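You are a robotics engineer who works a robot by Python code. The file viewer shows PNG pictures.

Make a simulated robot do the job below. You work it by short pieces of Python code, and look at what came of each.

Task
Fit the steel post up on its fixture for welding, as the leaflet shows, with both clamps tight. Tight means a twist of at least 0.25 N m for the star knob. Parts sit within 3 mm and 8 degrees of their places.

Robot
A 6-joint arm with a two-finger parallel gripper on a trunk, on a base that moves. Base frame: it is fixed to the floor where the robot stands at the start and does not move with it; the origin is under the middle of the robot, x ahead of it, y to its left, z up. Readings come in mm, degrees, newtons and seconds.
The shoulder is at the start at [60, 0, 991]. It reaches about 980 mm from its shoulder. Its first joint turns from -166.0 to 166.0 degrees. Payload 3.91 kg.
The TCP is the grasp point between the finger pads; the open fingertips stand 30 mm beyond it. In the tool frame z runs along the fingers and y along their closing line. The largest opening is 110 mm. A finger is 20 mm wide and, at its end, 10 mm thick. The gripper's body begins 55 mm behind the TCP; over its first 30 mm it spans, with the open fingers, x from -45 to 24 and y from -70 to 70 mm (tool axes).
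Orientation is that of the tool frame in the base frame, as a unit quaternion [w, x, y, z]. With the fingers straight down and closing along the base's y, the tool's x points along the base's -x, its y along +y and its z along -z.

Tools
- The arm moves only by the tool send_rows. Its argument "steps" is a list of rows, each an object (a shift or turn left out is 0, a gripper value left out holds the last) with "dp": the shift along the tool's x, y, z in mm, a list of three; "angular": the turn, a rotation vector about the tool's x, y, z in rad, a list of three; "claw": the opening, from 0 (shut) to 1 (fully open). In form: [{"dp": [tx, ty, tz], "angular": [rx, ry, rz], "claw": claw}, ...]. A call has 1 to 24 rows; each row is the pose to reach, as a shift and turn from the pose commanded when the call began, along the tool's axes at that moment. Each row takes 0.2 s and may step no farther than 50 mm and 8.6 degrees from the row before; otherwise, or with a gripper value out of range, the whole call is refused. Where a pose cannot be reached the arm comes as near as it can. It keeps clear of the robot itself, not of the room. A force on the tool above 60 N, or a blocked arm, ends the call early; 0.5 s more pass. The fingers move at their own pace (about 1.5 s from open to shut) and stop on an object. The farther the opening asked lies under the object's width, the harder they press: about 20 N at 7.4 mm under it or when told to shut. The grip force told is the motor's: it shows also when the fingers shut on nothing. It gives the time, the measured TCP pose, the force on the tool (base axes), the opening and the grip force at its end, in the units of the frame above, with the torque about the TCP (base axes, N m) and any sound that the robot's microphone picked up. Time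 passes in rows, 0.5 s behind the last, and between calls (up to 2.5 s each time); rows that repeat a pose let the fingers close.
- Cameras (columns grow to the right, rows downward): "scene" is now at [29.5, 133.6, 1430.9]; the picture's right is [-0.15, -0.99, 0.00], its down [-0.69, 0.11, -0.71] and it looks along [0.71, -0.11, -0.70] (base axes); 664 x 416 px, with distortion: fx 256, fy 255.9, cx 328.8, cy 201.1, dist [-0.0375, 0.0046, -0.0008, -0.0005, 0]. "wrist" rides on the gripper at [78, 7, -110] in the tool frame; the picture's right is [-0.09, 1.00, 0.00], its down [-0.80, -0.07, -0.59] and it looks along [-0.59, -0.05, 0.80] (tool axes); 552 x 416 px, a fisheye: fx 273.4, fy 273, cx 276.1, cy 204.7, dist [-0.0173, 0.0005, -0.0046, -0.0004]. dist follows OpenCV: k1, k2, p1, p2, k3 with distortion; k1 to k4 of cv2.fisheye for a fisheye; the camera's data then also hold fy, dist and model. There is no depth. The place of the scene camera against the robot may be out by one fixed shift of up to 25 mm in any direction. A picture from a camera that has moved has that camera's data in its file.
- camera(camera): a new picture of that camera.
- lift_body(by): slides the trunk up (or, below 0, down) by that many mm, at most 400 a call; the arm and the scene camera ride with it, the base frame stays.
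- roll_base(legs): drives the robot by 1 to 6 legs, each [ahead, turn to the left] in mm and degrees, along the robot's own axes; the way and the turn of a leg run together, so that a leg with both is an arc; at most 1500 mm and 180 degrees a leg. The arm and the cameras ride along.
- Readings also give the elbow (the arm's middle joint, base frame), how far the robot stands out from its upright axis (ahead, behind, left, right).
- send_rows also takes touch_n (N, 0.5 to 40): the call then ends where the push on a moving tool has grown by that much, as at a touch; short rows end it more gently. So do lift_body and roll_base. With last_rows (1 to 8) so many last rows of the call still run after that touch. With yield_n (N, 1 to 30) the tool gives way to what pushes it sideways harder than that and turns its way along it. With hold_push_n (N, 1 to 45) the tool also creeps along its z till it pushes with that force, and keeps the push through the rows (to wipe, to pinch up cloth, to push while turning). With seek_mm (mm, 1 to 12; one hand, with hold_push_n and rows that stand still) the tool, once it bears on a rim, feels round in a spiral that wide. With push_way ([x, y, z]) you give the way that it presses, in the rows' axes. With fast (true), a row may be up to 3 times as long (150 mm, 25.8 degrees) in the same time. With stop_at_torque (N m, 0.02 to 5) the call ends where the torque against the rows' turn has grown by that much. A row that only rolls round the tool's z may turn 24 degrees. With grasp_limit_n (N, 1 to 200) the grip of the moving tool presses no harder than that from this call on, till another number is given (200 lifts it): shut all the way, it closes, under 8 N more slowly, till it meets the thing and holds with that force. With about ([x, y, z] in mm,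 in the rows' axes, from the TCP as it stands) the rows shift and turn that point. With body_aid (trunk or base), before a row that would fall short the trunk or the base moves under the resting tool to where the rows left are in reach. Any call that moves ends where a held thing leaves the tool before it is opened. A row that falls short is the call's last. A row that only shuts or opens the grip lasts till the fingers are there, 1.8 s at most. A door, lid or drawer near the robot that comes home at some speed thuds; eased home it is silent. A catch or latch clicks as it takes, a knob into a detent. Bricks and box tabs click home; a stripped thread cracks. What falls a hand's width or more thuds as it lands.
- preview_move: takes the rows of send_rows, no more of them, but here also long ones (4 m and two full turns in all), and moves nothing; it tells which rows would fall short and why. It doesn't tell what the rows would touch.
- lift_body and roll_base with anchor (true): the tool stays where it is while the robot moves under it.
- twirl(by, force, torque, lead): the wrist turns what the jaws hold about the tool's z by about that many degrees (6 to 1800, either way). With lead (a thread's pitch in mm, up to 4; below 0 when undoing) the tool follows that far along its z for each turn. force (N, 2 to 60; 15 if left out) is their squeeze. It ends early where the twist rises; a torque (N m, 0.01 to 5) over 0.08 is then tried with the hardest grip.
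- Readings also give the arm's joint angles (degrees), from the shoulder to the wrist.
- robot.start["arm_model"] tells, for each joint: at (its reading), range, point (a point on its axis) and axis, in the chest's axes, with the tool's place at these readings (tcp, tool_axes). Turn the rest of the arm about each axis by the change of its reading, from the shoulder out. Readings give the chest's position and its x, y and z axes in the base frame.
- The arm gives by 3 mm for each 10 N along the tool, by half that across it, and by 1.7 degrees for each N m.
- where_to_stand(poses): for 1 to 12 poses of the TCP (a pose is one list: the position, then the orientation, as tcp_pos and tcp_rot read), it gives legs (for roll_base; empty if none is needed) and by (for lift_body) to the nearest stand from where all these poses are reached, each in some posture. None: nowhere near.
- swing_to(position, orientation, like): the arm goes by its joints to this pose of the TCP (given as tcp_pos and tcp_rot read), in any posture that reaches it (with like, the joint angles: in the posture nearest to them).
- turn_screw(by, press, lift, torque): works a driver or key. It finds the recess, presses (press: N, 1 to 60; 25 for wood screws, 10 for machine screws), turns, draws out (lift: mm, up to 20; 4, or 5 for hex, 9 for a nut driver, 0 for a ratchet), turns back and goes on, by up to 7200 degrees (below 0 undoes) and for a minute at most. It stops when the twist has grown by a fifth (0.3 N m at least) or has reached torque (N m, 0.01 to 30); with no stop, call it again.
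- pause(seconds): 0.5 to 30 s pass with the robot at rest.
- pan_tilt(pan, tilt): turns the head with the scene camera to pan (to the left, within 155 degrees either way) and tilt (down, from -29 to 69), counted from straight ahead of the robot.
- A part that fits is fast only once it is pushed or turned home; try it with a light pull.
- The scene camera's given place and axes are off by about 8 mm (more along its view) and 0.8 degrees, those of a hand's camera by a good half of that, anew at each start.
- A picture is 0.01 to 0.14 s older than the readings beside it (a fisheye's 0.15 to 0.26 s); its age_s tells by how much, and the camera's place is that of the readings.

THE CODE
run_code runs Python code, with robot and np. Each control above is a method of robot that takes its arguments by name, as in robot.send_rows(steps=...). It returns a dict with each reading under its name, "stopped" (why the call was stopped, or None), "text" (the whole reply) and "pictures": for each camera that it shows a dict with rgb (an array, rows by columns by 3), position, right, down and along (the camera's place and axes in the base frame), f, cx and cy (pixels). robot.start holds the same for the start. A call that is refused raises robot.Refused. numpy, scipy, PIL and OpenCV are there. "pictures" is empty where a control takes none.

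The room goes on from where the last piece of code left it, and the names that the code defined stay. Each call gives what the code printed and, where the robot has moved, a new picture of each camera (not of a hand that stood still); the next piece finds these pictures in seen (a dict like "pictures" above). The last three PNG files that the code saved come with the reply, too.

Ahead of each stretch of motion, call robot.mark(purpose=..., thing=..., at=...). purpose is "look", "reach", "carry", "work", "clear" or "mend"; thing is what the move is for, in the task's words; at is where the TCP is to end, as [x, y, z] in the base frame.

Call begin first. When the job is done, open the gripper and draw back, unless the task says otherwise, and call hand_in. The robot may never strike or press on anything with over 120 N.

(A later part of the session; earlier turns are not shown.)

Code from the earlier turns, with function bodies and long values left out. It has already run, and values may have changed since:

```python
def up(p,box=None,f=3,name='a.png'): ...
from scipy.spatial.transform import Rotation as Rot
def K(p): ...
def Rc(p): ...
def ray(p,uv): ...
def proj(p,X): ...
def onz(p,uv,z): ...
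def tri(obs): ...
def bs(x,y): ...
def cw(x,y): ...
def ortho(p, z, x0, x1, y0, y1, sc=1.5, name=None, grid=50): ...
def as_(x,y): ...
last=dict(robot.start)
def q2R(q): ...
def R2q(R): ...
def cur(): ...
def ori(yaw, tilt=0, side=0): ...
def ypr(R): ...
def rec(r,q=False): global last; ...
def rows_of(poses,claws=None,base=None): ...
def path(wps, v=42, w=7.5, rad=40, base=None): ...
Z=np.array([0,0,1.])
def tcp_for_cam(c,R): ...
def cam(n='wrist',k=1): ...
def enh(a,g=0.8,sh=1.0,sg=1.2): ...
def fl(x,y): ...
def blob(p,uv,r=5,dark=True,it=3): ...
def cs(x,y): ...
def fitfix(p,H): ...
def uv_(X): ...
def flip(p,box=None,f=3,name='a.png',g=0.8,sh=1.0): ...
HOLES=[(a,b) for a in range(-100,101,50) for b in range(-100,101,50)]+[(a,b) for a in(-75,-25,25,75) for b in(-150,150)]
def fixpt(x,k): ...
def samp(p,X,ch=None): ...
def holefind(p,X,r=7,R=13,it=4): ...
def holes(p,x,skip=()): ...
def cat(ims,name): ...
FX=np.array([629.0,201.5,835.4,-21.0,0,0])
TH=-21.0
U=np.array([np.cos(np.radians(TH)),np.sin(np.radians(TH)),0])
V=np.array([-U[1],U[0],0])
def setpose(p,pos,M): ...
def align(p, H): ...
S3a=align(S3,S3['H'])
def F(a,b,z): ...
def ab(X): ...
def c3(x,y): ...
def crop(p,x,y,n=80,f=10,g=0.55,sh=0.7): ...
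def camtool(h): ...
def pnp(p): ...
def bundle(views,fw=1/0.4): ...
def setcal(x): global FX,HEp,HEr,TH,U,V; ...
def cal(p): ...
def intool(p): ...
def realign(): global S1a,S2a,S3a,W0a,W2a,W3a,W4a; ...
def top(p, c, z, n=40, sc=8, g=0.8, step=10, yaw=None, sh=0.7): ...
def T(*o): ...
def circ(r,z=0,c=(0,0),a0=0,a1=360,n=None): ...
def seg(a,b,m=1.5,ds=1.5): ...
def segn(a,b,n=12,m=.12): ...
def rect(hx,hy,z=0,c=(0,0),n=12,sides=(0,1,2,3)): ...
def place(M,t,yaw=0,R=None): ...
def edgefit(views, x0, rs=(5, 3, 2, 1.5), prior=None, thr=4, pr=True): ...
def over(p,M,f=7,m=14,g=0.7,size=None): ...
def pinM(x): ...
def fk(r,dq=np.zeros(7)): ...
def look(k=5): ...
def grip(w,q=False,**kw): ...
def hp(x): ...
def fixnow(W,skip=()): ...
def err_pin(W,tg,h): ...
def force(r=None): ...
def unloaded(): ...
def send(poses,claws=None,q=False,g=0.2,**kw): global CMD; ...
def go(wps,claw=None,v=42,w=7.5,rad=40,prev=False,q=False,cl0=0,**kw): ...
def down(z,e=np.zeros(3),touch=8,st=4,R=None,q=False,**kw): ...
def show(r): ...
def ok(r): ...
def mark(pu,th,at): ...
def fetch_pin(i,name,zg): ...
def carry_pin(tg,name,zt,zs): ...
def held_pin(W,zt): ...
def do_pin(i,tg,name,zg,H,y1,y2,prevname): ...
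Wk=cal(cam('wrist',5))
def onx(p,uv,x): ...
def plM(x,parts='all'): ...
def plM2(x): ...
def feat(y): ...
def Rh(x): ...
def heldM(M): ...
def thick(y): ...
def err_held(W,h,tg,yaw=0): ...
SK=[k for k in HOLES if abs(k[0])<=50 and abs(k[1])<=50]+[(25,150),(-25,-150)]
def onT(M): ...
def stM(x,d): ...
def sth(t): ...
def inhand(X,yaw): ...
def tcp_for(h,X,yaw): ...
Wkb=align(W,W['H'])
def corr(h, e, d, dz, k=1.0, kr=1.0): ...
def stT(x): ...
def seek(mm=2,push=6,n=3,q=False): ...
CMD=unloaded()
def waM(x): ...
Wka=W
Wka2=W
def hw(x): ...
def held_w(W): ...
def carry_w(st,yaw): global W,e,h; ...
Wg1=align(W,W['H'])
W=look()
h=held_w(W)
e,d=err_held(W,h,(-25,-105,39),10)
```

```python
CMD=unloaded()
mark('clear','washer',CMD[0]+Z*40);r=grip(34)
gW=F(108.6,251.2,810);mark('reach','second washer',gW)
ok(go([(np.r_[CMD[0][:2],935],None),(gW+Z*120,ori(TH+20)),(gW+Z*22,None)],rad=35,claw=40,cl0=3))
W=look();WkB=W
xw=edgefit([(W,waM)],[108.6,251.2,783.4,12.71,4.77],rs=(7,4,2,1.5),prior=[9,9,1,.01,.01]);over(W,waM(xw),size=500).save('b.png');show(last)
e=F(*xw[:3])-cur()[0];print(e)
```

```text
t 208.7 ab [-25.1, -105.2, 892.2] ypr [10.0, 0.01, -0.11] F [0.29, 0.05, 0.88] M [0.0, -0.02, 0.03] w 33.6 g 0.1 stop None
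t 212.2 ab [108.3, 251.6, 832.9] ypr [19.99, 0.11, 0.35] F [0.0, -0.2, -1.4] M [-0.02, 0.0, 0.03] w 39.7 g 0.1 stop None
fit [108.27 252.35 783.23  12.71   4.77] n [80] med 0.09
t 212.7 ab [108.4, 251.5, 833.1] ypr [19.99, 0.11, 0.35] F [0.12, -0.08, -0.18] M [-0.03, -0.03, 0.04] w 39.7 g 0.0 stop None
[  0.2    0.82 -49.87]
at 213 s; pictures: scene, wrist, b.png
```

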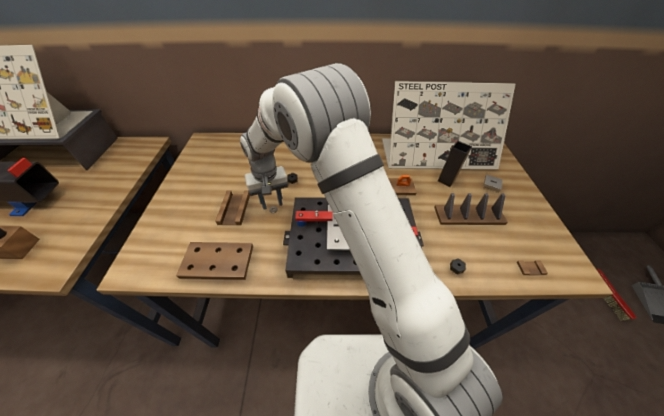

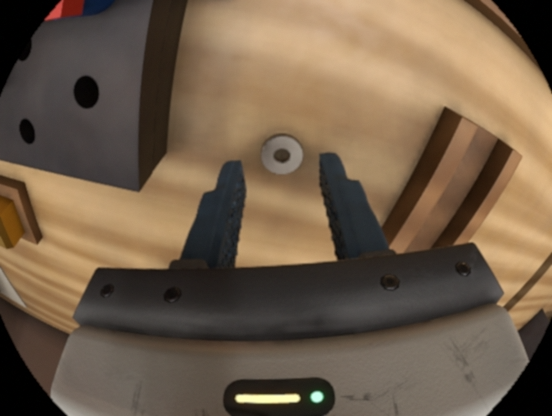

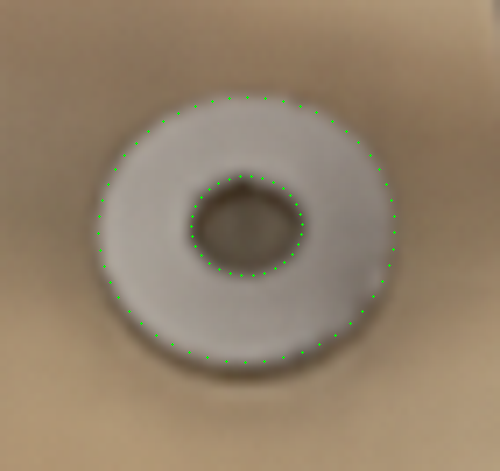

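```python
r=down(805,e*.7,touch=3,st=4);assert r['stopped'] and cur()[0][2]<812.5
carry_w((25,105),10)
assert np.hypot(*e[:2])<4 and abs(h[4])<8
ok(go([(CMD[0]+np.r_[e[:2]*.85,e[2]+19],None)],v=8))
W=look();fixnow(W,SK);e,d=err_held(W,h,(25,105,39),10);flip(W,(230,200,310,280),8)
```

```text
t 214.8 ab [109.0, 252.7, 809.5] ypr [19.99, 0.11, 0.23] F [0.2, 0.6, 0.6] M [-0.07, 0.01, 0.01] w 39.6 g 0.0 stop stopped in row 7: the force on the tool changed by as much as was asked; the commanded pose now lies on the row's line, as far along as the tool got
   > stopped in row 7: the force on the tool changed by as much as was asked; the commanded pose now lies on the row's line, as far along as the tool got
t 215.3 ab [109.0, 252.6, 809.5] ypr [19.99, 0.11, 0.23] F [0.34, -0.45, 0.86] M [-0.04, 0.03, -0.02] w 24.7 g 20.3 stop None
t 218.0 ab [25.2, 104.8, 916.8] ypr [9.88, 0.24, -0.09] F [0.3, -0.7, 0.3] M [-0.01, -0.01, 0.0] w 24.6 g 20.1 stop None
fit [ 1.17 -0.12 27.   -3.91] n [90] med 0.14
fixture 4 [ 0.5  -0.04 -0.28 -0.08 -0.01 -0.12] 0.14
err ab [  1.08   0.69 -26.26] part yaw,pitch,roll [-0.03 -4.15 -0.09]
t 219.4 ab [26.1, 104.5, 909.4] ypr [9.88, 0.24, -0.09] F [0.5, 0.5, 0.2] M [-0.03, -0.01, -0.02] w 24.6 g 20.4 stop None
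fixture 4 [-0.38  0.02 -0.56 -0.08  0.02 -0.19] 0.226
err ab [ -0.47   0.71 -19.57] part yaw,pitch,roll [-0.02 -4.15 -0.09]
at 220 s; pictures: scene, wrist, a.png
```

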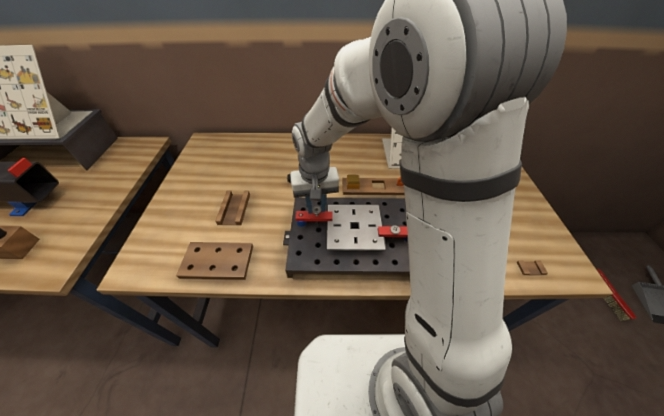

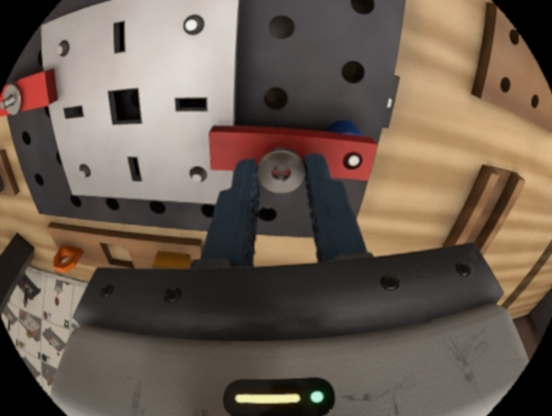

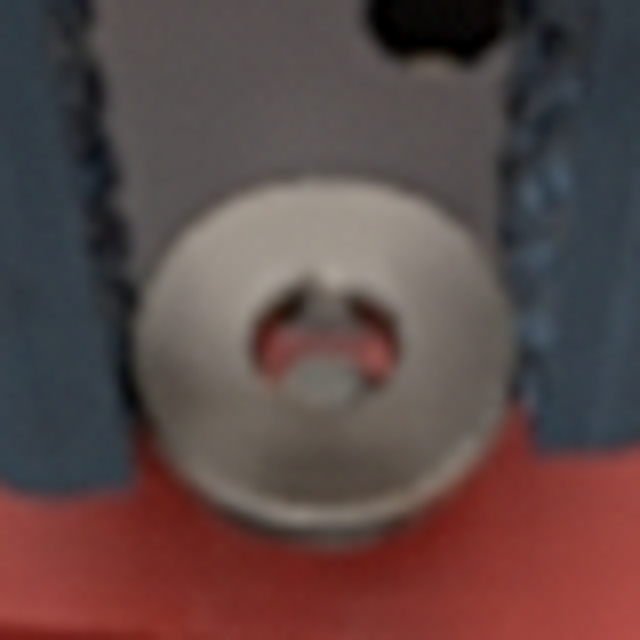

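```python
r=down(CMD[0][2]-22,e*.6,touch=4,st=3)
W=look();h=held_w(W);fixnow(W,SK);e,d=err_held(W,h,(25,105,39),10);flip(W,(230,200,310,280),8);show(last)
cB=onz(S3a,(292.2,176),802);print(ab(cB),T((S3a,c3(1017,91)),(Wkb,fl(1334,294)),(W3a,fl(122,390))))
cat([top(p,cB,802,35,7) for p in(S3a,Wkb,W3a)],'b.png')
cA=F(-95.6,-277.2,0)
cat([top(p,cA,802,35,7) for p in(Wka2,Wg1,Wk)],'c.png')
```

```text
t 221.0 ab [26.2, 106.0, 906.4] ypr [9.88, 0.24, -0.09] F [-0.2, 0.5, 0.4] M [0.0, -0.01, 0.03] w 24.6 g 20.3 stop stopped in row 3: the force on the tool changed by as much as was asked; the commanded pose now lies on the row's line, as far along as the tool got
   > stopped in row 3: the force on the tool changed by as much as was asked; the commanded pose now lies on the row's line, as far along as the tool got
fit [ 1.21 -0.05 27.   -4.01] n [85] med 0.15
fixture 4 [ 0.06  0.47 -0.7  -0.09  0.04 -0.21] 0.196
err ab [  0.04  -0.08 -16.85] part yaw,pitch,roll [-0.02 -4.25 -0.09]
t 221.5 ab [26.1, 105.9, 906.4] ypr [9.88, 0.24, -0.09] F [0.15, 0.4, -0.38] M [0.01, 0.04, 0.01] w 24.6 g 20.2 stop None
[244.82 201.37 802.  ] (array([244.11, 202.87, 802.87]), array([0. , 0.3, 0.2]))
at 222 s; pictures: scene, wrist, a.png, b.png, c.png
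```

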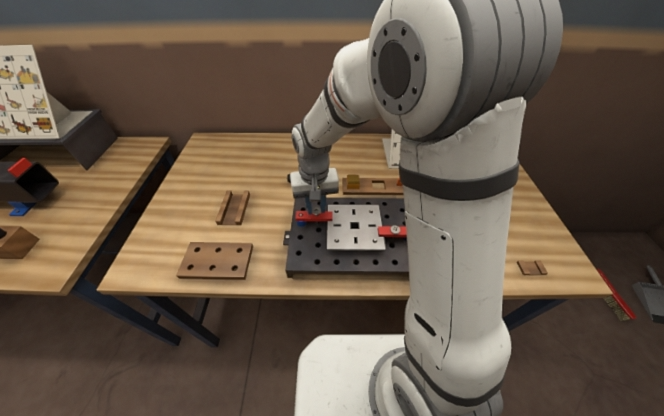

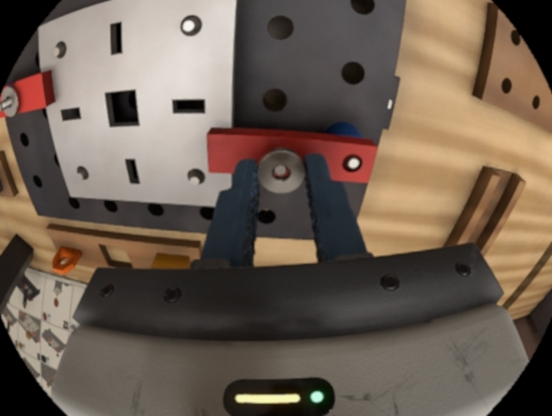

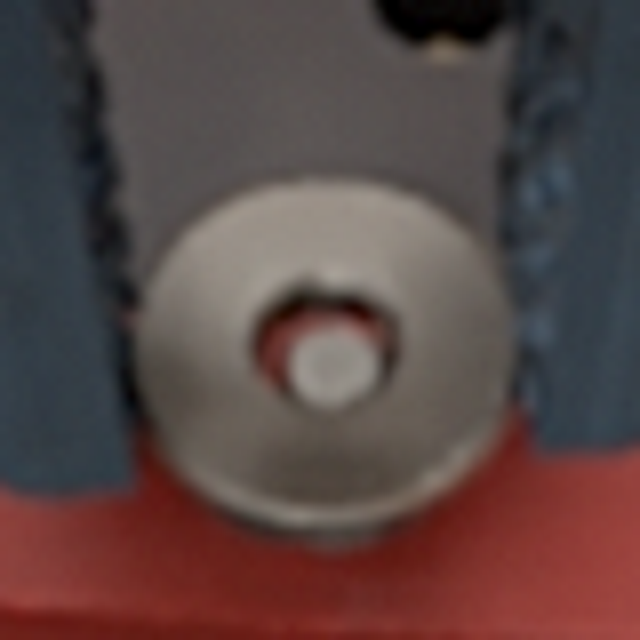

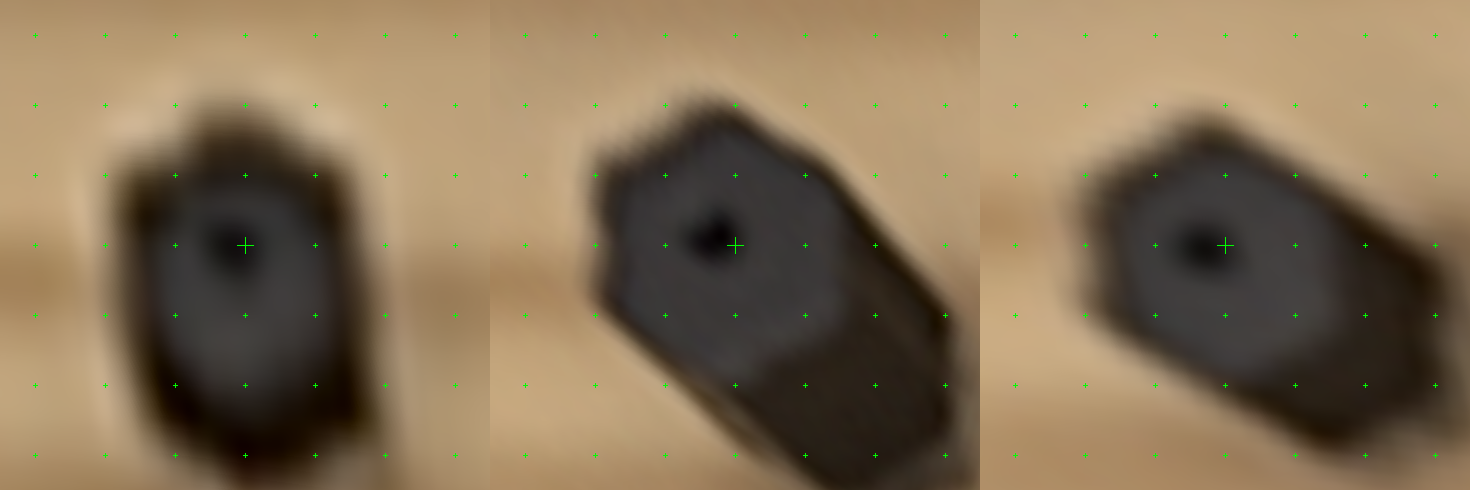

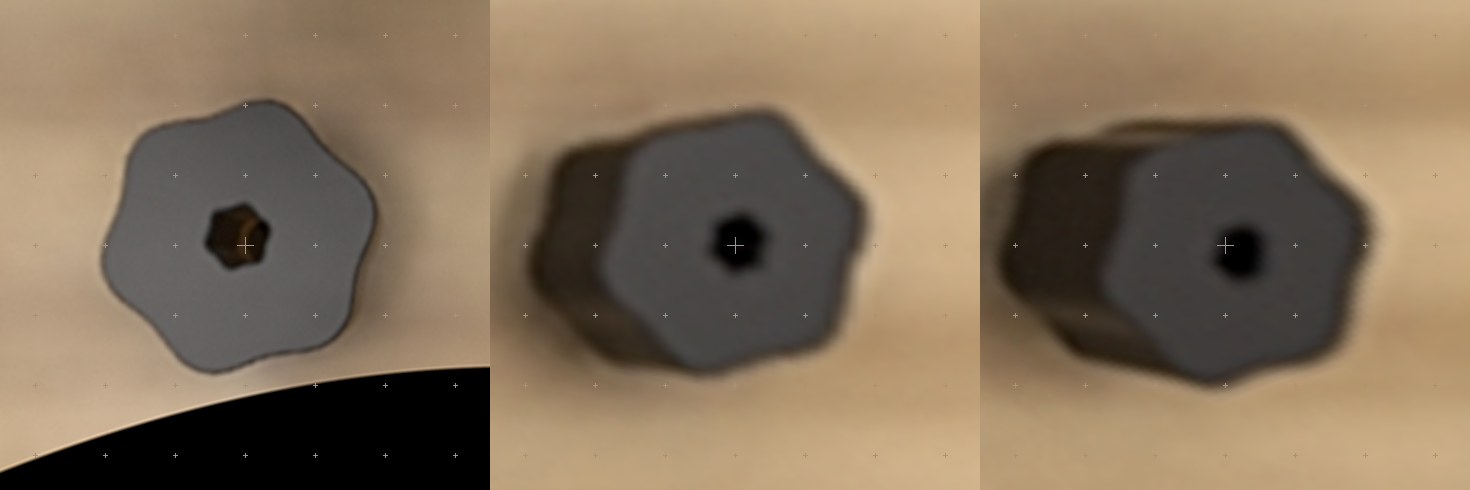

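```python
CMD=unloaded()
t,R=CMD;t2=t-V*0.9
ps=[(t2+Z*0.3,R),(t2-Z*.5,R)]+[(t2-Z*k,R) for k in np.arange(3,20,2.7)]
r=send(ps,g=0,touch_n=4)
W=look();h=held_w(W);fixnow(W,SK);e,d=err_held(W,h,(25,105,39),10);flip(W,(230,200,310,280),8);show(last)
```

```text
t 224.0 ab [25.8, 104.3, 891.7] ypr [9.88, 0.23, 0.02] F [0.3, 0.0, 0.6] M [0.0, 0.0, -0.02] w 24.6 g 19.8 stop stopped in row 9: the force on the tool changed by as much as was asked; the commanded pose now lies on the row's line, as far along as the tool got
   > stopped in row 9: the force on the tool changed by as much as was asked; the commanded pose now lies on the row's line, as far along as the tool got
fit [ 1.2  -0.03 27.   -4.29] n [83] med 0.14
fixture 4 [-0.68  0.07  0.1  -0.06  0.02 -0.09] 0.244
err ab [-0.24  0.78 -1.13] part yaw,pitch,roll [-0.06 -4.52  0.02]
t 224.5 ab [25.8, 104.3, 891.7] ypr [9.88, 0.23, 0.02] F [0.99, 0.06, 0.67] M [0.02, 0.0, 0.03] w 24.6 g 20.4 stop None
at 225 s; pictures: scene, wrist, a.png
```

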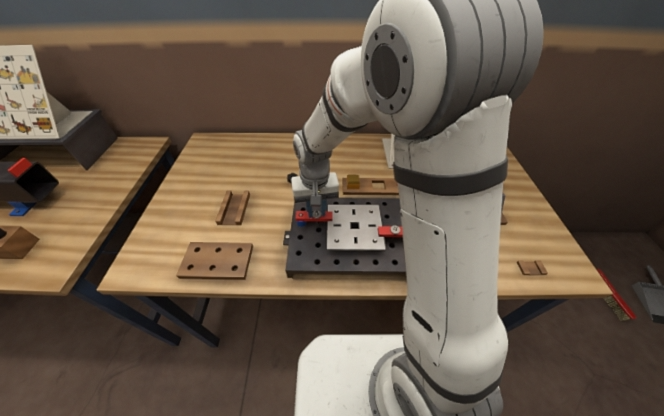

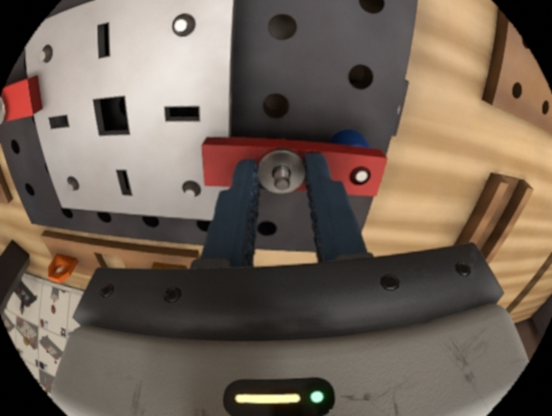

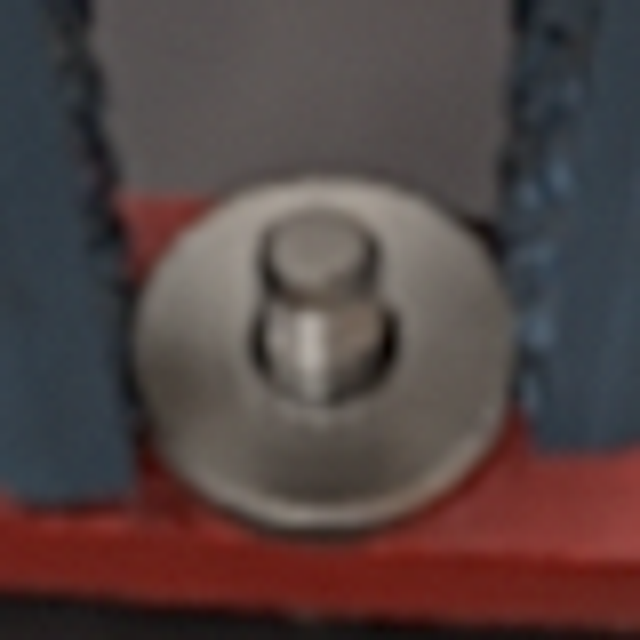

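```python
PLF=np.vstack([rect(75,75,n=40),rect(12.45,12.45,n=8),rect(10.3,4.3,c=(-48.1,0),n=5),rect(10.3,4.3,c=(48.1,0),n=5),rect(4.3,10.3,c=(0,48.1),n=5),rect(4.3,10.3,c=(0,-48.1),n=5)])
BOX=[((-76,-76,840),(76,76,847.5)),((10,60,846),(40,166,862)),((-40,-166,846),(-10,-60,862)),((9,134,825),(41,166,850)),((-41,-166,825),(-9,-134,850)),((19,99,850),(31,111,878)),((-31,-111,850),(-19,-99,878))]
def hitbox(o,P,lo,hi):
    d=P-o;d=np.where(abs(d)<1e-9,1e-9,d);t1=(np.array(lo)-o)/d;t2=(np.array(hi)-o)/d
    a=np.minimum(t1,t2).max(1);b=np.maximum(t1,t2).min(1);return (a<b)&(a<.998)&(b>0)
def abN(P): d=np.atleast_2d(P)-[FX[0],FX[1],0];return np.c_[d@U,d@V,d[:,2]]
def visible(W,P,held=(),width=None):
    o=ab(W['position']);Q=abN(P);v=np.ones(len(P),bool)
    for lo,hi in BOX:v&=~hitbox(o,Q,lo,hi)
    u=proj(W,P)
    if W['model']=='fisheye':
        t,R=W['tcp'];Pt=R.inv().apply(P-t);w=(width if width is not None else last['width'])/2
        for lo,hi in [((-12,w-2,-60),(12,w+17,33)),((-12,-w-17,-60),(12,-w+2,33))]+list(held):v&=~hitbox(HEp,Pt,lo,hi)
        v&=(u[:,1]<262-np.maximum(0,u[:,0]-250)*.11)&(np.hypot(u[:,0]-276,u[:,1]-205)<290)
    return v&(u[:,1]>4)&(u[:,0]>4)&(u[:,0]<W['rgb'].shape[1]-5)
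v=visible(Wg1,onT(PLF)([0,0,848.6,0])[:,:3],[((-14,-14,26),(14,14,31))]);PL=edgefit([(Wg1,onT(PLF[v]))],[0,0,848.6,0],rs=(3,2,1.2))
def mkworld():
    global WORLD
    WORLD=np.vstack([circ(7.2,c=k,n=24) for k in HOLES if k not in SK]+[place(PLF,[PL[0],PL[1],PL[2]-FX[2]],PL[3])])
mkworld()
def locate(W,held=(),draw=None):
    f=lambda M:(lambda x:place(M,x[:3],R=Rot.from_euler('ZYX',x[3:],degrees=True)))
    M=WORLD[visible(W,f(WORLD)(FX)[:,:3],held)]
    x=edgefit([(W,f(M))],FX,rs=(5,3,2,1.3),prior=[3,3,3,.3,.1,.1],pr=False);W['fx']=x;print('located',len(M),x-FX)
    if draw:over(W,f(M)(x),size=1500).save(draw)
    return x
def aligned(W):
    x=W['fx'];Ra=Rot.from_euler('ZYX',FX[3:],degrees=True)*Rot.from_euler('ZYX',x[3:],degrees=True).inv()
    return setpose(W,Ra.apply(W['position']-x[:3])+FX[:3],Ra.as_matrix()@Rc(W))
locate(W,[((-14,-14,26),(14,14,31))],'b.png');e,d=err_held(W,h,(25,105,39),10)
Wl=aligned(W);x=edgefit([(Wl,stT)],[25,105,877,3.1],rs=(2,1.5),prior=[9,9,.01,1])
CMD=unloaded()
mark('clear','washer',CMD[0]+Z*40);r=grip(34)
gK=F(244.1,202.9,815);mark('reach','star knob',gK)
ok(go([(np.r_[CMD[0][:2],930],None),(gK+Z*105,ori(TH+65)),(gK+Z*38,None)],rad=35,claw=54,cl0=3,v=36))
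W=look();flip(W)
```

```text
fit [ -0.95  -0.31 848.85  -0.06] n [173] med 0.16
located 433 [-0.33 -0.59  0.03 -0.18 -0.02  0.04]
err ab [ 0.53  0.15 -0.94] part yaw,pitch,roll [ 0.06 -4.52  0.02]
fit [ 25.06 105.49 877.     3.24] n [26] med 0.04
t 225.3 ab [25.9, 104.3, 891.7] ypr [9.88, 0.23, 0.02] F [0.07, -0.41, 0.7] M [0.04, 0.03, -0.03] w 33.6 g 0.0 stop None
t 228.2 ab [245.4, 204.5, 853.0] ypr [65.13, -0.47, 0.06] F [0.1, -0.5, 0.1] M [0.0, -0.02, -0.01] w 53.5 g 0.0 stop None
at 229 s; pictures: scene, wrist, b.png, a.png
```

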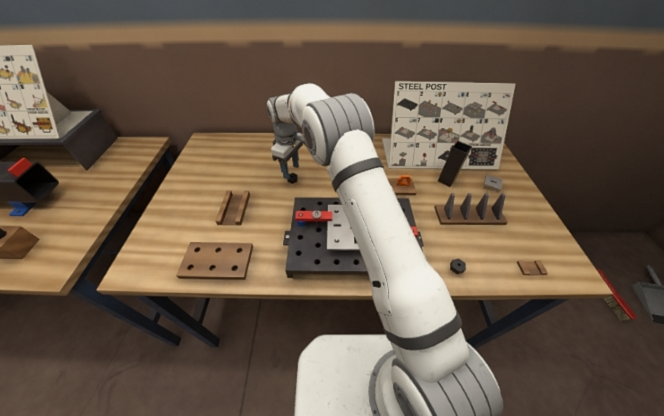

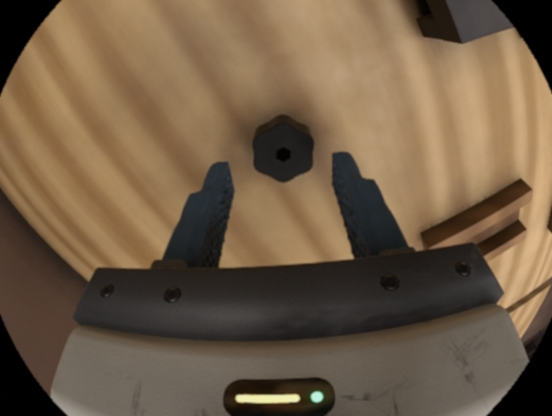

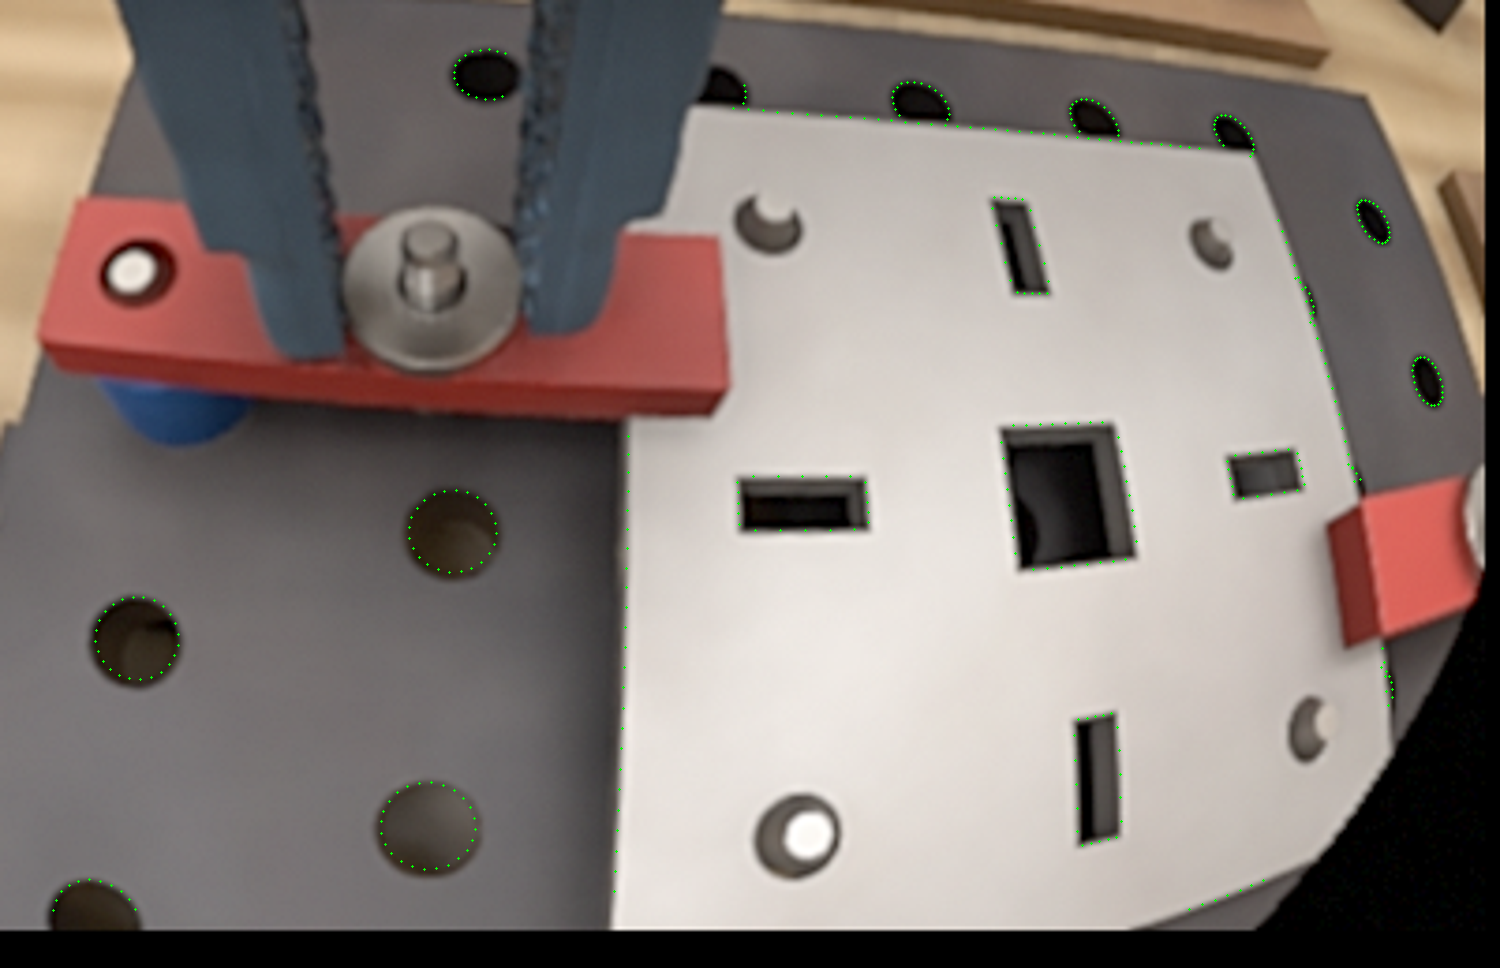

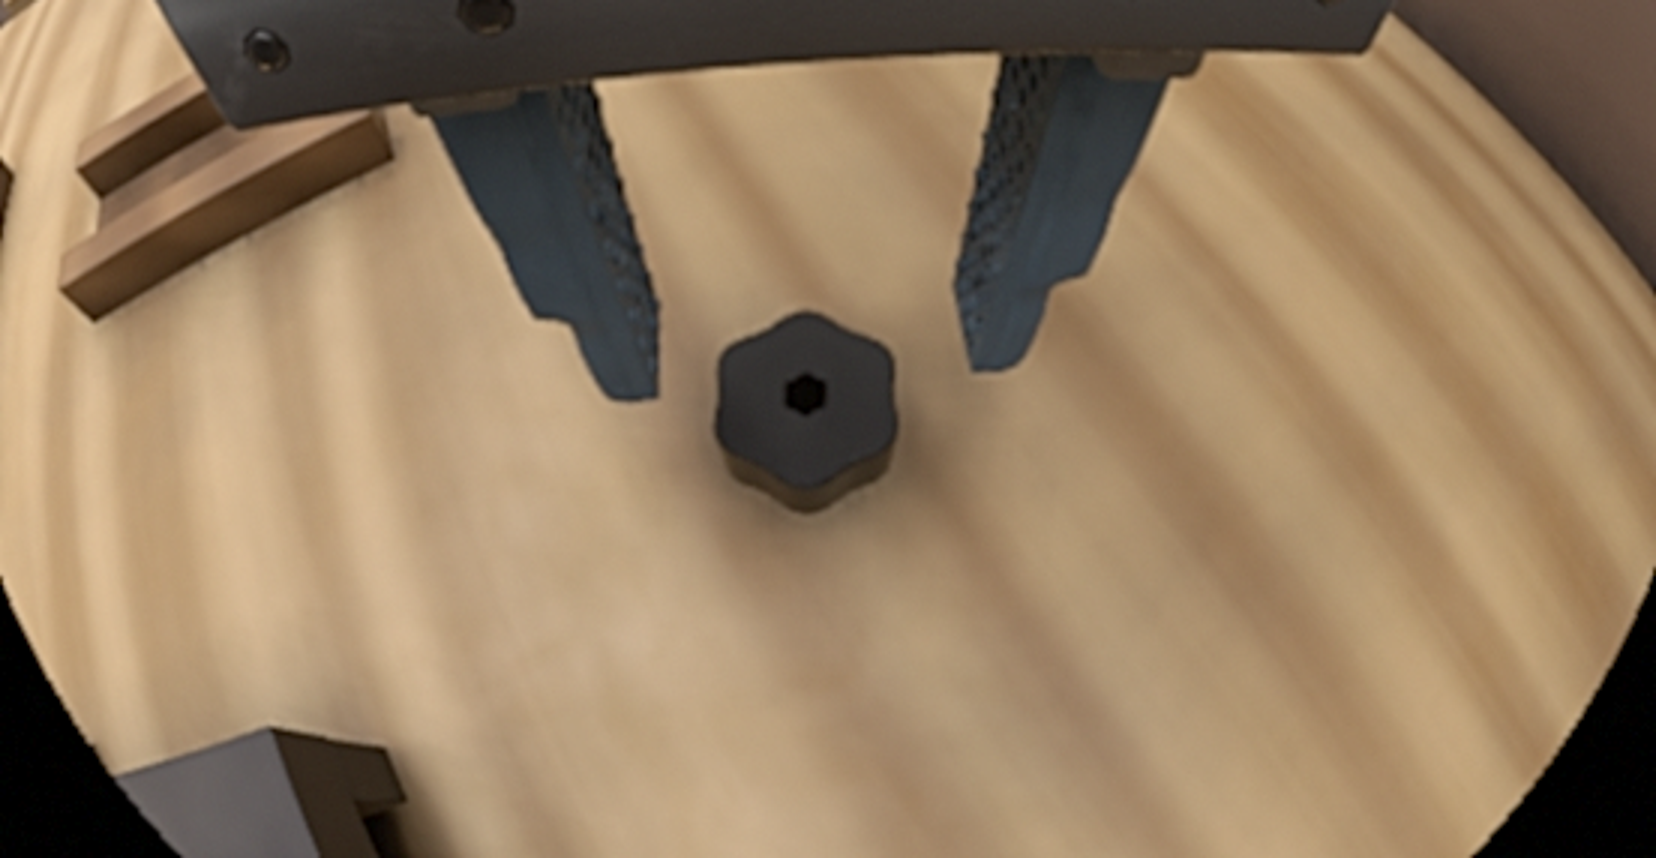

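```python
def star(r0,r1,r2,n=90):
    t=np.linspace(0,2*np.pi,n,endpoint=False);r=r0+r1*np.cos(6*t)+r2*np.cos(12*t);P=np.c_[r*np.cos(t),r*np.sin(t),0*t];T_=np.roll(P,-1,0)-np.roll(P,1,0)
    return np.c_[P,T_/np.linalg.norm(T_,axis=1)[:,None]]
def hexa(r): return np.vstack([segn((r*np.cos(a),r*np.sin(a),0),(r*np.cos(a+np.pi/3),r*np.sin(a+np.pi/3),0),4,.25) for a in np.arange(6)*np.pi/3])
kA=edgefit([(Wka2,lambda x:onT(np.vstack([star(*x[4:7]),hexa(x[7])]))(x))],[-94.3,-276.2,802.3,-11,18.8,1.2,0,4.8],rs=(5,3,2,1.5),prior=[9,9,.01,9,2,2,2,2])
KM=np.vstack([star(*kA[4:7]),hexa(kA[7])])
print(edgefit([(Wka,onT(KM))],kA[:4]))
xk=edgefit([(W,onT(KM))],[244.1,202.9,802.3,62],rs=(7,5,3,2,1.5),prior=[9,9,.5,9]);over(W,onT(KM)(xk),size=500).save('b.png')
R=ori(TH+xk[3],.3);e=F(*xk[:3])-cur()[0];print(e)
ok(go([(np.r_[(CMD[0]+e*.85)[:2],835],R),(np.r_[(CMD[0]+e*.85)[:2],815],R)],v=16))
W=look();hk=edgefit([(intool(W),heldM(KM))],[0,0,cur()[0][2]-802.3,0,0,0],rs=(7,5,3,2,1.5),prior=[9,9,.5,9,.1,.1])
```

```text
fit [ -94.46 -276.42  802.3   -15.58   19.03    1.16    0.01    5.07] n [105] med 0.06
fit [ -94.64 -277.22  802.77  -15.67] n [107] med 0.12
[ -94.64 -277.22  802.77  -15.67]
fit [243.46 204.03 801.95  60.03] n [111] med 0.12
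[ -1.88   0.25 -50.65]
t 230.0 ab [242.4, 202.6, 813.8] ypr [60.38, -0.01, -0.36] F [0.9, 0.4, 1.0] M [0.0, 0.02, 0.01] w 53.5 g 0.0 stop None
fit [-1.13 -0.69 12.26 -0.06  0.01  0.  ] n [95] med 0.08
at 231 s; pictures: scene, wrist, b.png
```

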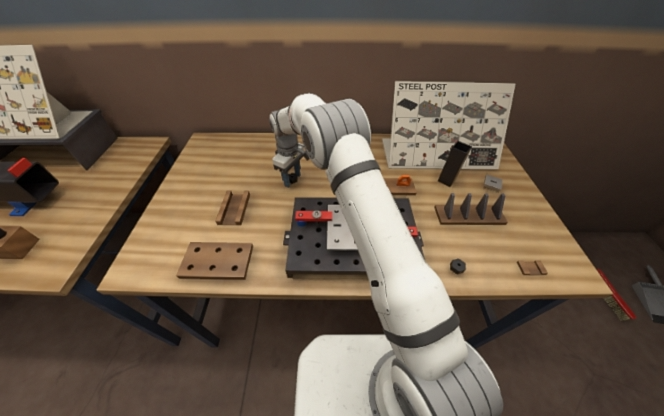

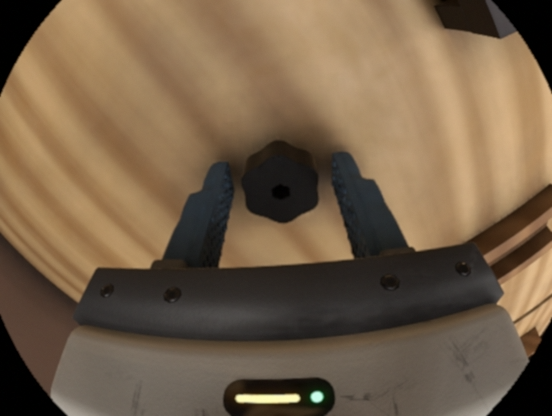

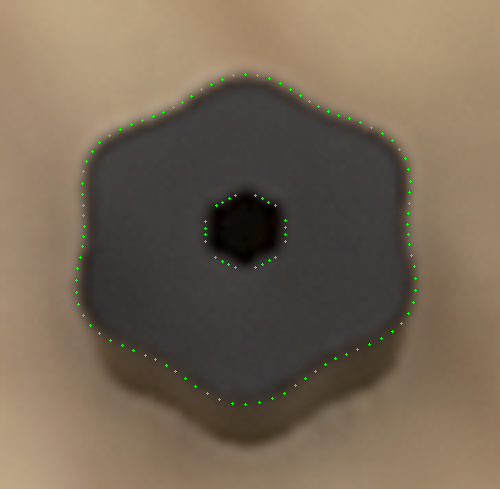

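```python
t,R=CMD;r=send([(t+R.apply([hk[0]*.9,hk[1]*.5,0]),R)]*3,[0,0,0],g=0);assert 32<r['width']<38 and r['grasp_force']>15
ST=(25,105.2);mark('carry','star knob',F(*ST,905))
ok(go([(np.r_[CMD[0][:2],925],None),(F(*ST,940),ori(TH+165)),(F(*ST,918),None)],rad=35,v=36))
KH=[((-21,-21,11),(21,21,35))]
def held_k(W,h0): return edgefit([(intool(W),heldM(KM[(abs(KM[:,1])<15.5)]))],h0,rs=(4,3,2,1.5),prior=[9,9,.5,9,.1,.1])
W=look();hk=held_k(W,[0,0,hk[2],0,0,0]);locate(W,KH,'a.png');e,d=err_held(W,hk,(*ST,52.3+22),165);print(last['joint angles'])
```

```text
t 231.4 ab [243.9, 203.4, 814.0] ypr [60.24, 0.36, -0.01] F [-0.29, -0.12, 0.65] M [0.04, -0.01, -0.01] w 38.8 g 19.8 stop None
Traceback (most recent call last):
  File "code70", line 2, in <module>
    t,R=CMD;r=send([(t+R.apply([hk[0]*.9,hk[1]*.5,0]),R)]*3,[0,0,0],g=0);assert 32<r['width']<38 and r['grasp_force']>15
                                                                                ^^^^^^^^^^^^^^^^^^^^^^^^^^^^^^^^^^^^^^^^
AssertionError
at 231 s; pictures: scene, wrist
```

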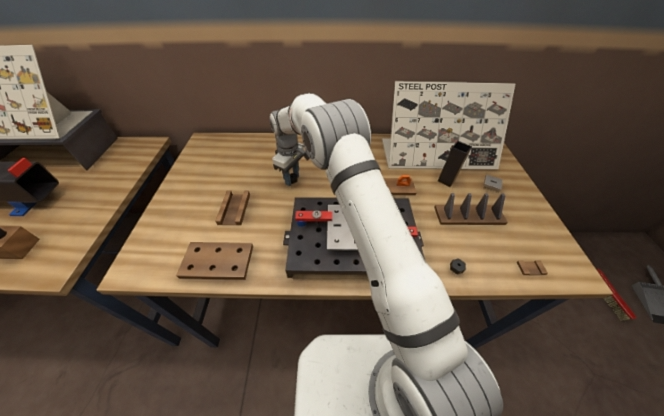

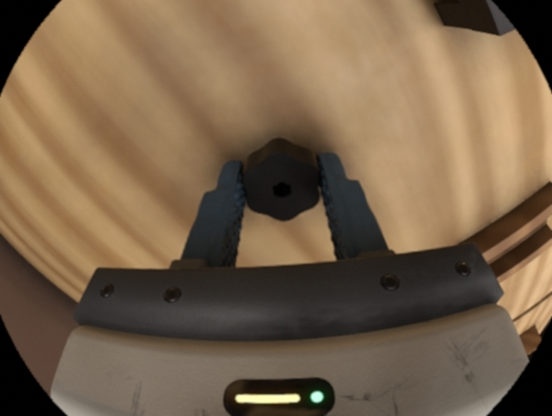

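```python
ST=(25,105.2);mark('carry','star knob',F(*ST,905))
ok(go([(np.r_[CMD[0][:2],925],None),(F(*ST,940),ori(TH+165)),(F(*ST,918),None)],rad=35,v=36))
KH=[((-21,-21,11),(21,21,35))]
def held_k(W,h0): return edgefit([(intool(W),heldM(KM[(abs(KM[:,1])<15.5)]))],h0,rs=(4,3,2,1.5),prior=[9,9,.5,9,.1,.1])
W=look();hk=held_k(W,[0,0,hk[2],0,0,0]);locate(W,KH,'a.png');e,d=err_held(W,hk,(*ST,52.3+22),165);print(last['joint angles'])
over(intool(W),heldM(KM)(hk),size=500).save('b.png')
```

```text
t 235.9 ab [24.5, 105.2, 918.8] ypr [164.87, 0.11, 0.04] F [0.4, 0.6, -0.7] M [0.01, -0.03, 0.01] w 38.8 g 19.9 stop None
fit [-1.42 -0.18 14.02 -0.07  0.    0.  ] n [73] med 0.06
located 448 [-0.28  0.21  0.57 -0.22 -0.03 -0.02]
err ab [ 1.71 -0.99 -5.11] part yaw,pitch,roll [ 0.02 -0.1   0.04]
[-25.3, 18.6, 0.0, 116.4, 0.1, 45.3, -139.2]
at 236 s; pictures: scene, wrist, a.png, b.png
```

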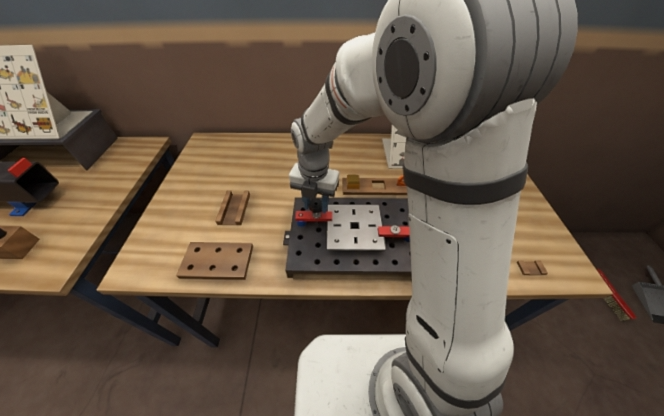

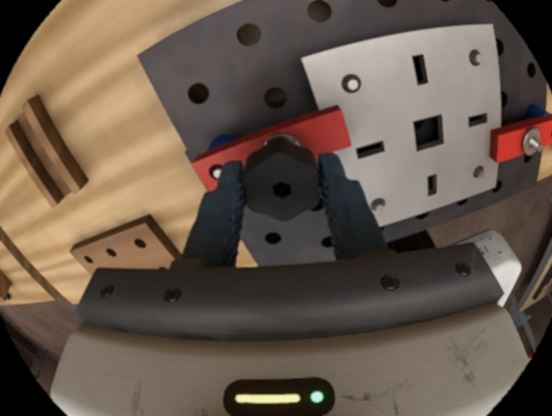

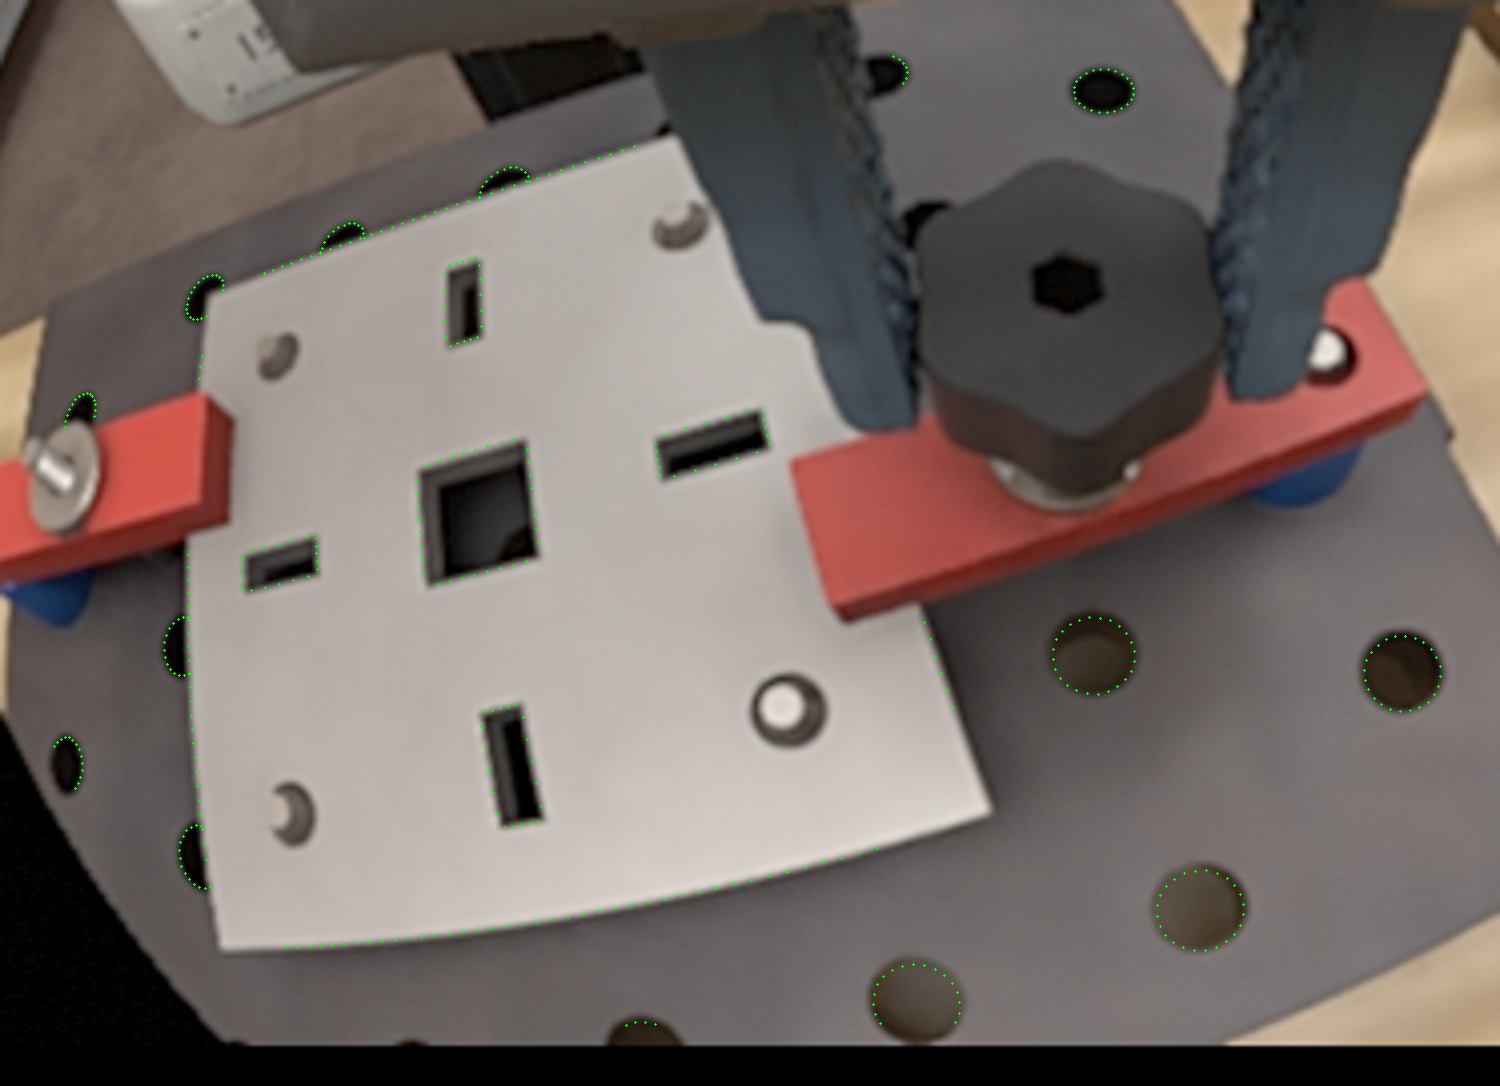

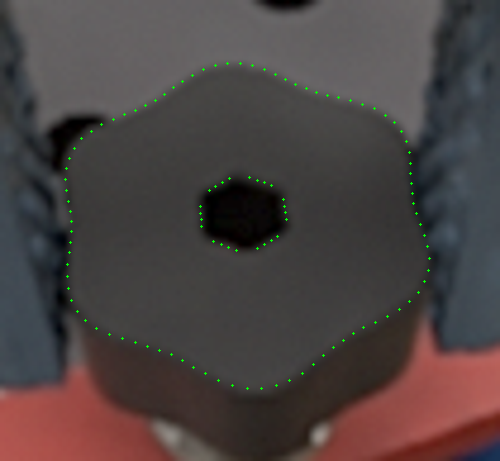

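```python
def held_k(W,z): return edgefit([(intool(W),heldM(KM[(abs(KM[:,1])<15.5)]))],[0,0,z,0,0,0],rs=(4,3,2,1.5),prior=[9,9,.01,20,.1,.1])
hk=held_k(W,12.1);e,d=err_held(W,hk,(*ST,52.3+22),165)
ok(go([(CMD[0]+np.r_[e[:2]*.8,e[2]+2],None)],v=8))
W=look();locate(W,KH);e,d=err_held(W,hk,(*ST,52.3+22),165)
r=down(CMD[0][2]-12,e*.6,touch=4,st=2)
W=look();hk=held_k(W,12.1);locate(W,KH);e,d=err_held(W,hk,(*ST,52.3+22),165);show(last)
```

```text
fit [-0.05 -0.11 12.1   1.66  0.01  0.  ] n [74] med 0.09
err ab [ 0.4  -0.57 -7.03] part yaw,pitch,roll [ 1.74 -0.1   0.03]
t 237.2 ab [24.7, 107.0, 913.3] ypr [164.87, 0.11, 0.04] F [0.2, -1.0, -0.4] M [0.01, 0.0, 0.01] w 38.8 g 19.7 stop None
located 439 [-0.4   1.4   0.69 -0.19 -0.04 -0.03]
err ab [-0.06 -0.71 -1.81] part yaw,pitch,roll [ 1.71 -0.1   0.03]
t 238.8 ab [25.0, 105.7, 910.6] ypr [164.87, 0.11, 0.04] F [0.8, 0.0, 1.0] M [0.03, -0.01, 0.02] w 38.8 g 20.0 stop stopped in row 3: the force on the tool changed by as much as was asked; the commanded pose now lies on the row's line, as far along as the tool got
   > stopped in row 3: the force on the tool changed by as much as was asked; the commanded pose now lies on the row's line, as far along as the tool got
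fit [-0.21 -0.17 12.1  -2.32  0.01  0.  ] n [74] med 0.11
located 435 [-0.29  1.24 -0.07 -0.18 -0.04 -0.01]
err ab [-0.24  0.26  0.38] part yaw,pitch,roll [-2.27 -0.09  0.04]
t 239.3 ab [25.0, 105.7, 910.6] ypr [164.87, 0.11, 0.04] F [0.14, -0.18, 0.72] M [-0.02, -0.02, -0.01] w 38.8 g 20.1 stop None
at 239 s; pictures: scene, wrist
```

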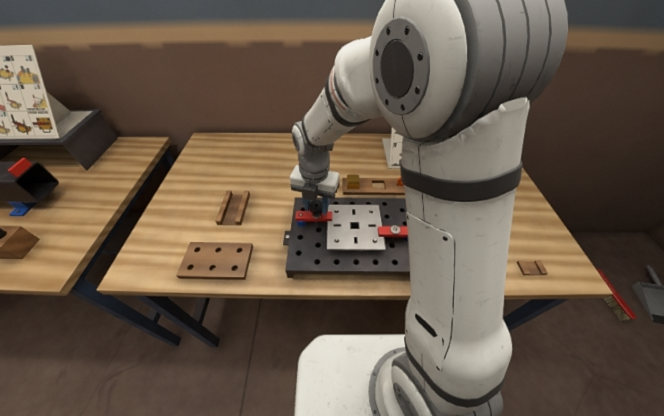

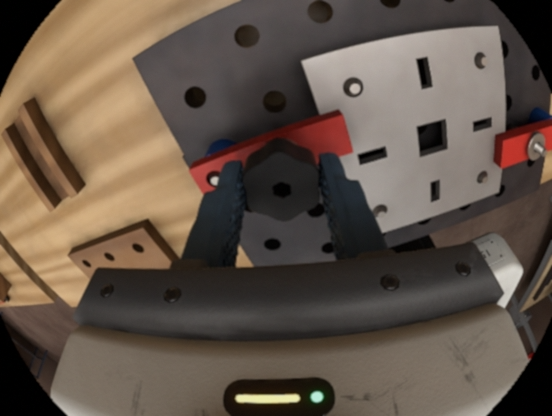

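```python
mark('work','star knob',F(*ST,898))
def roll(deg,step=20,**kw):
    global CMD
    n=int(np.ceil(abs(deg)/step));r=rec(robot.send_rows(steps=[{'angular':[0,0,float(np.radians(deg*(i+1)/n))]} for i in range(n)],**kw));CMD=unloaded();return r
r=roll(290,18,hold_push_n=4,stop_at_torque=0.15)
W=look();hk=held_k(W,12.1);locate(W,KH);e,d=err_held(W,hk,(*ST,52.3+22),165);show(last);print(last['joint angles']);flip(W)
```

```text
t 243.2 ab [23.4, 103.5, 903.3] ypr [-125.16, -0.11, 0.03] F [-3.7, -0.7, 1.7] M [-0.01, 0.01, 0.05] w 38.8 g 19.4 stop None
fit [ 0.08  0.06 12.1   2.6   0.01  0.  ] n [71] med 0.05
located 278 [-0.26  0.31 -0.67  0.01 -0.02 -0.01]
err ab [1.08 1.92 7.06] part yaw,pitch,roll [72.42  0.12  0.04]
t 243.7 ab [23.4, 103.5, 903.3] ypr [-125.16, -0.11, 0.03] F [-4.21, -1.32, 1.14] M [-0.02, -0.1, 0.07] w 38.8 g 19.9 stop None
[-25.1, 19.7, 0.0, 117.4, 0.0, 42.9, 150.9]
at 244 s; pictures: scene, wrist, a.png
```

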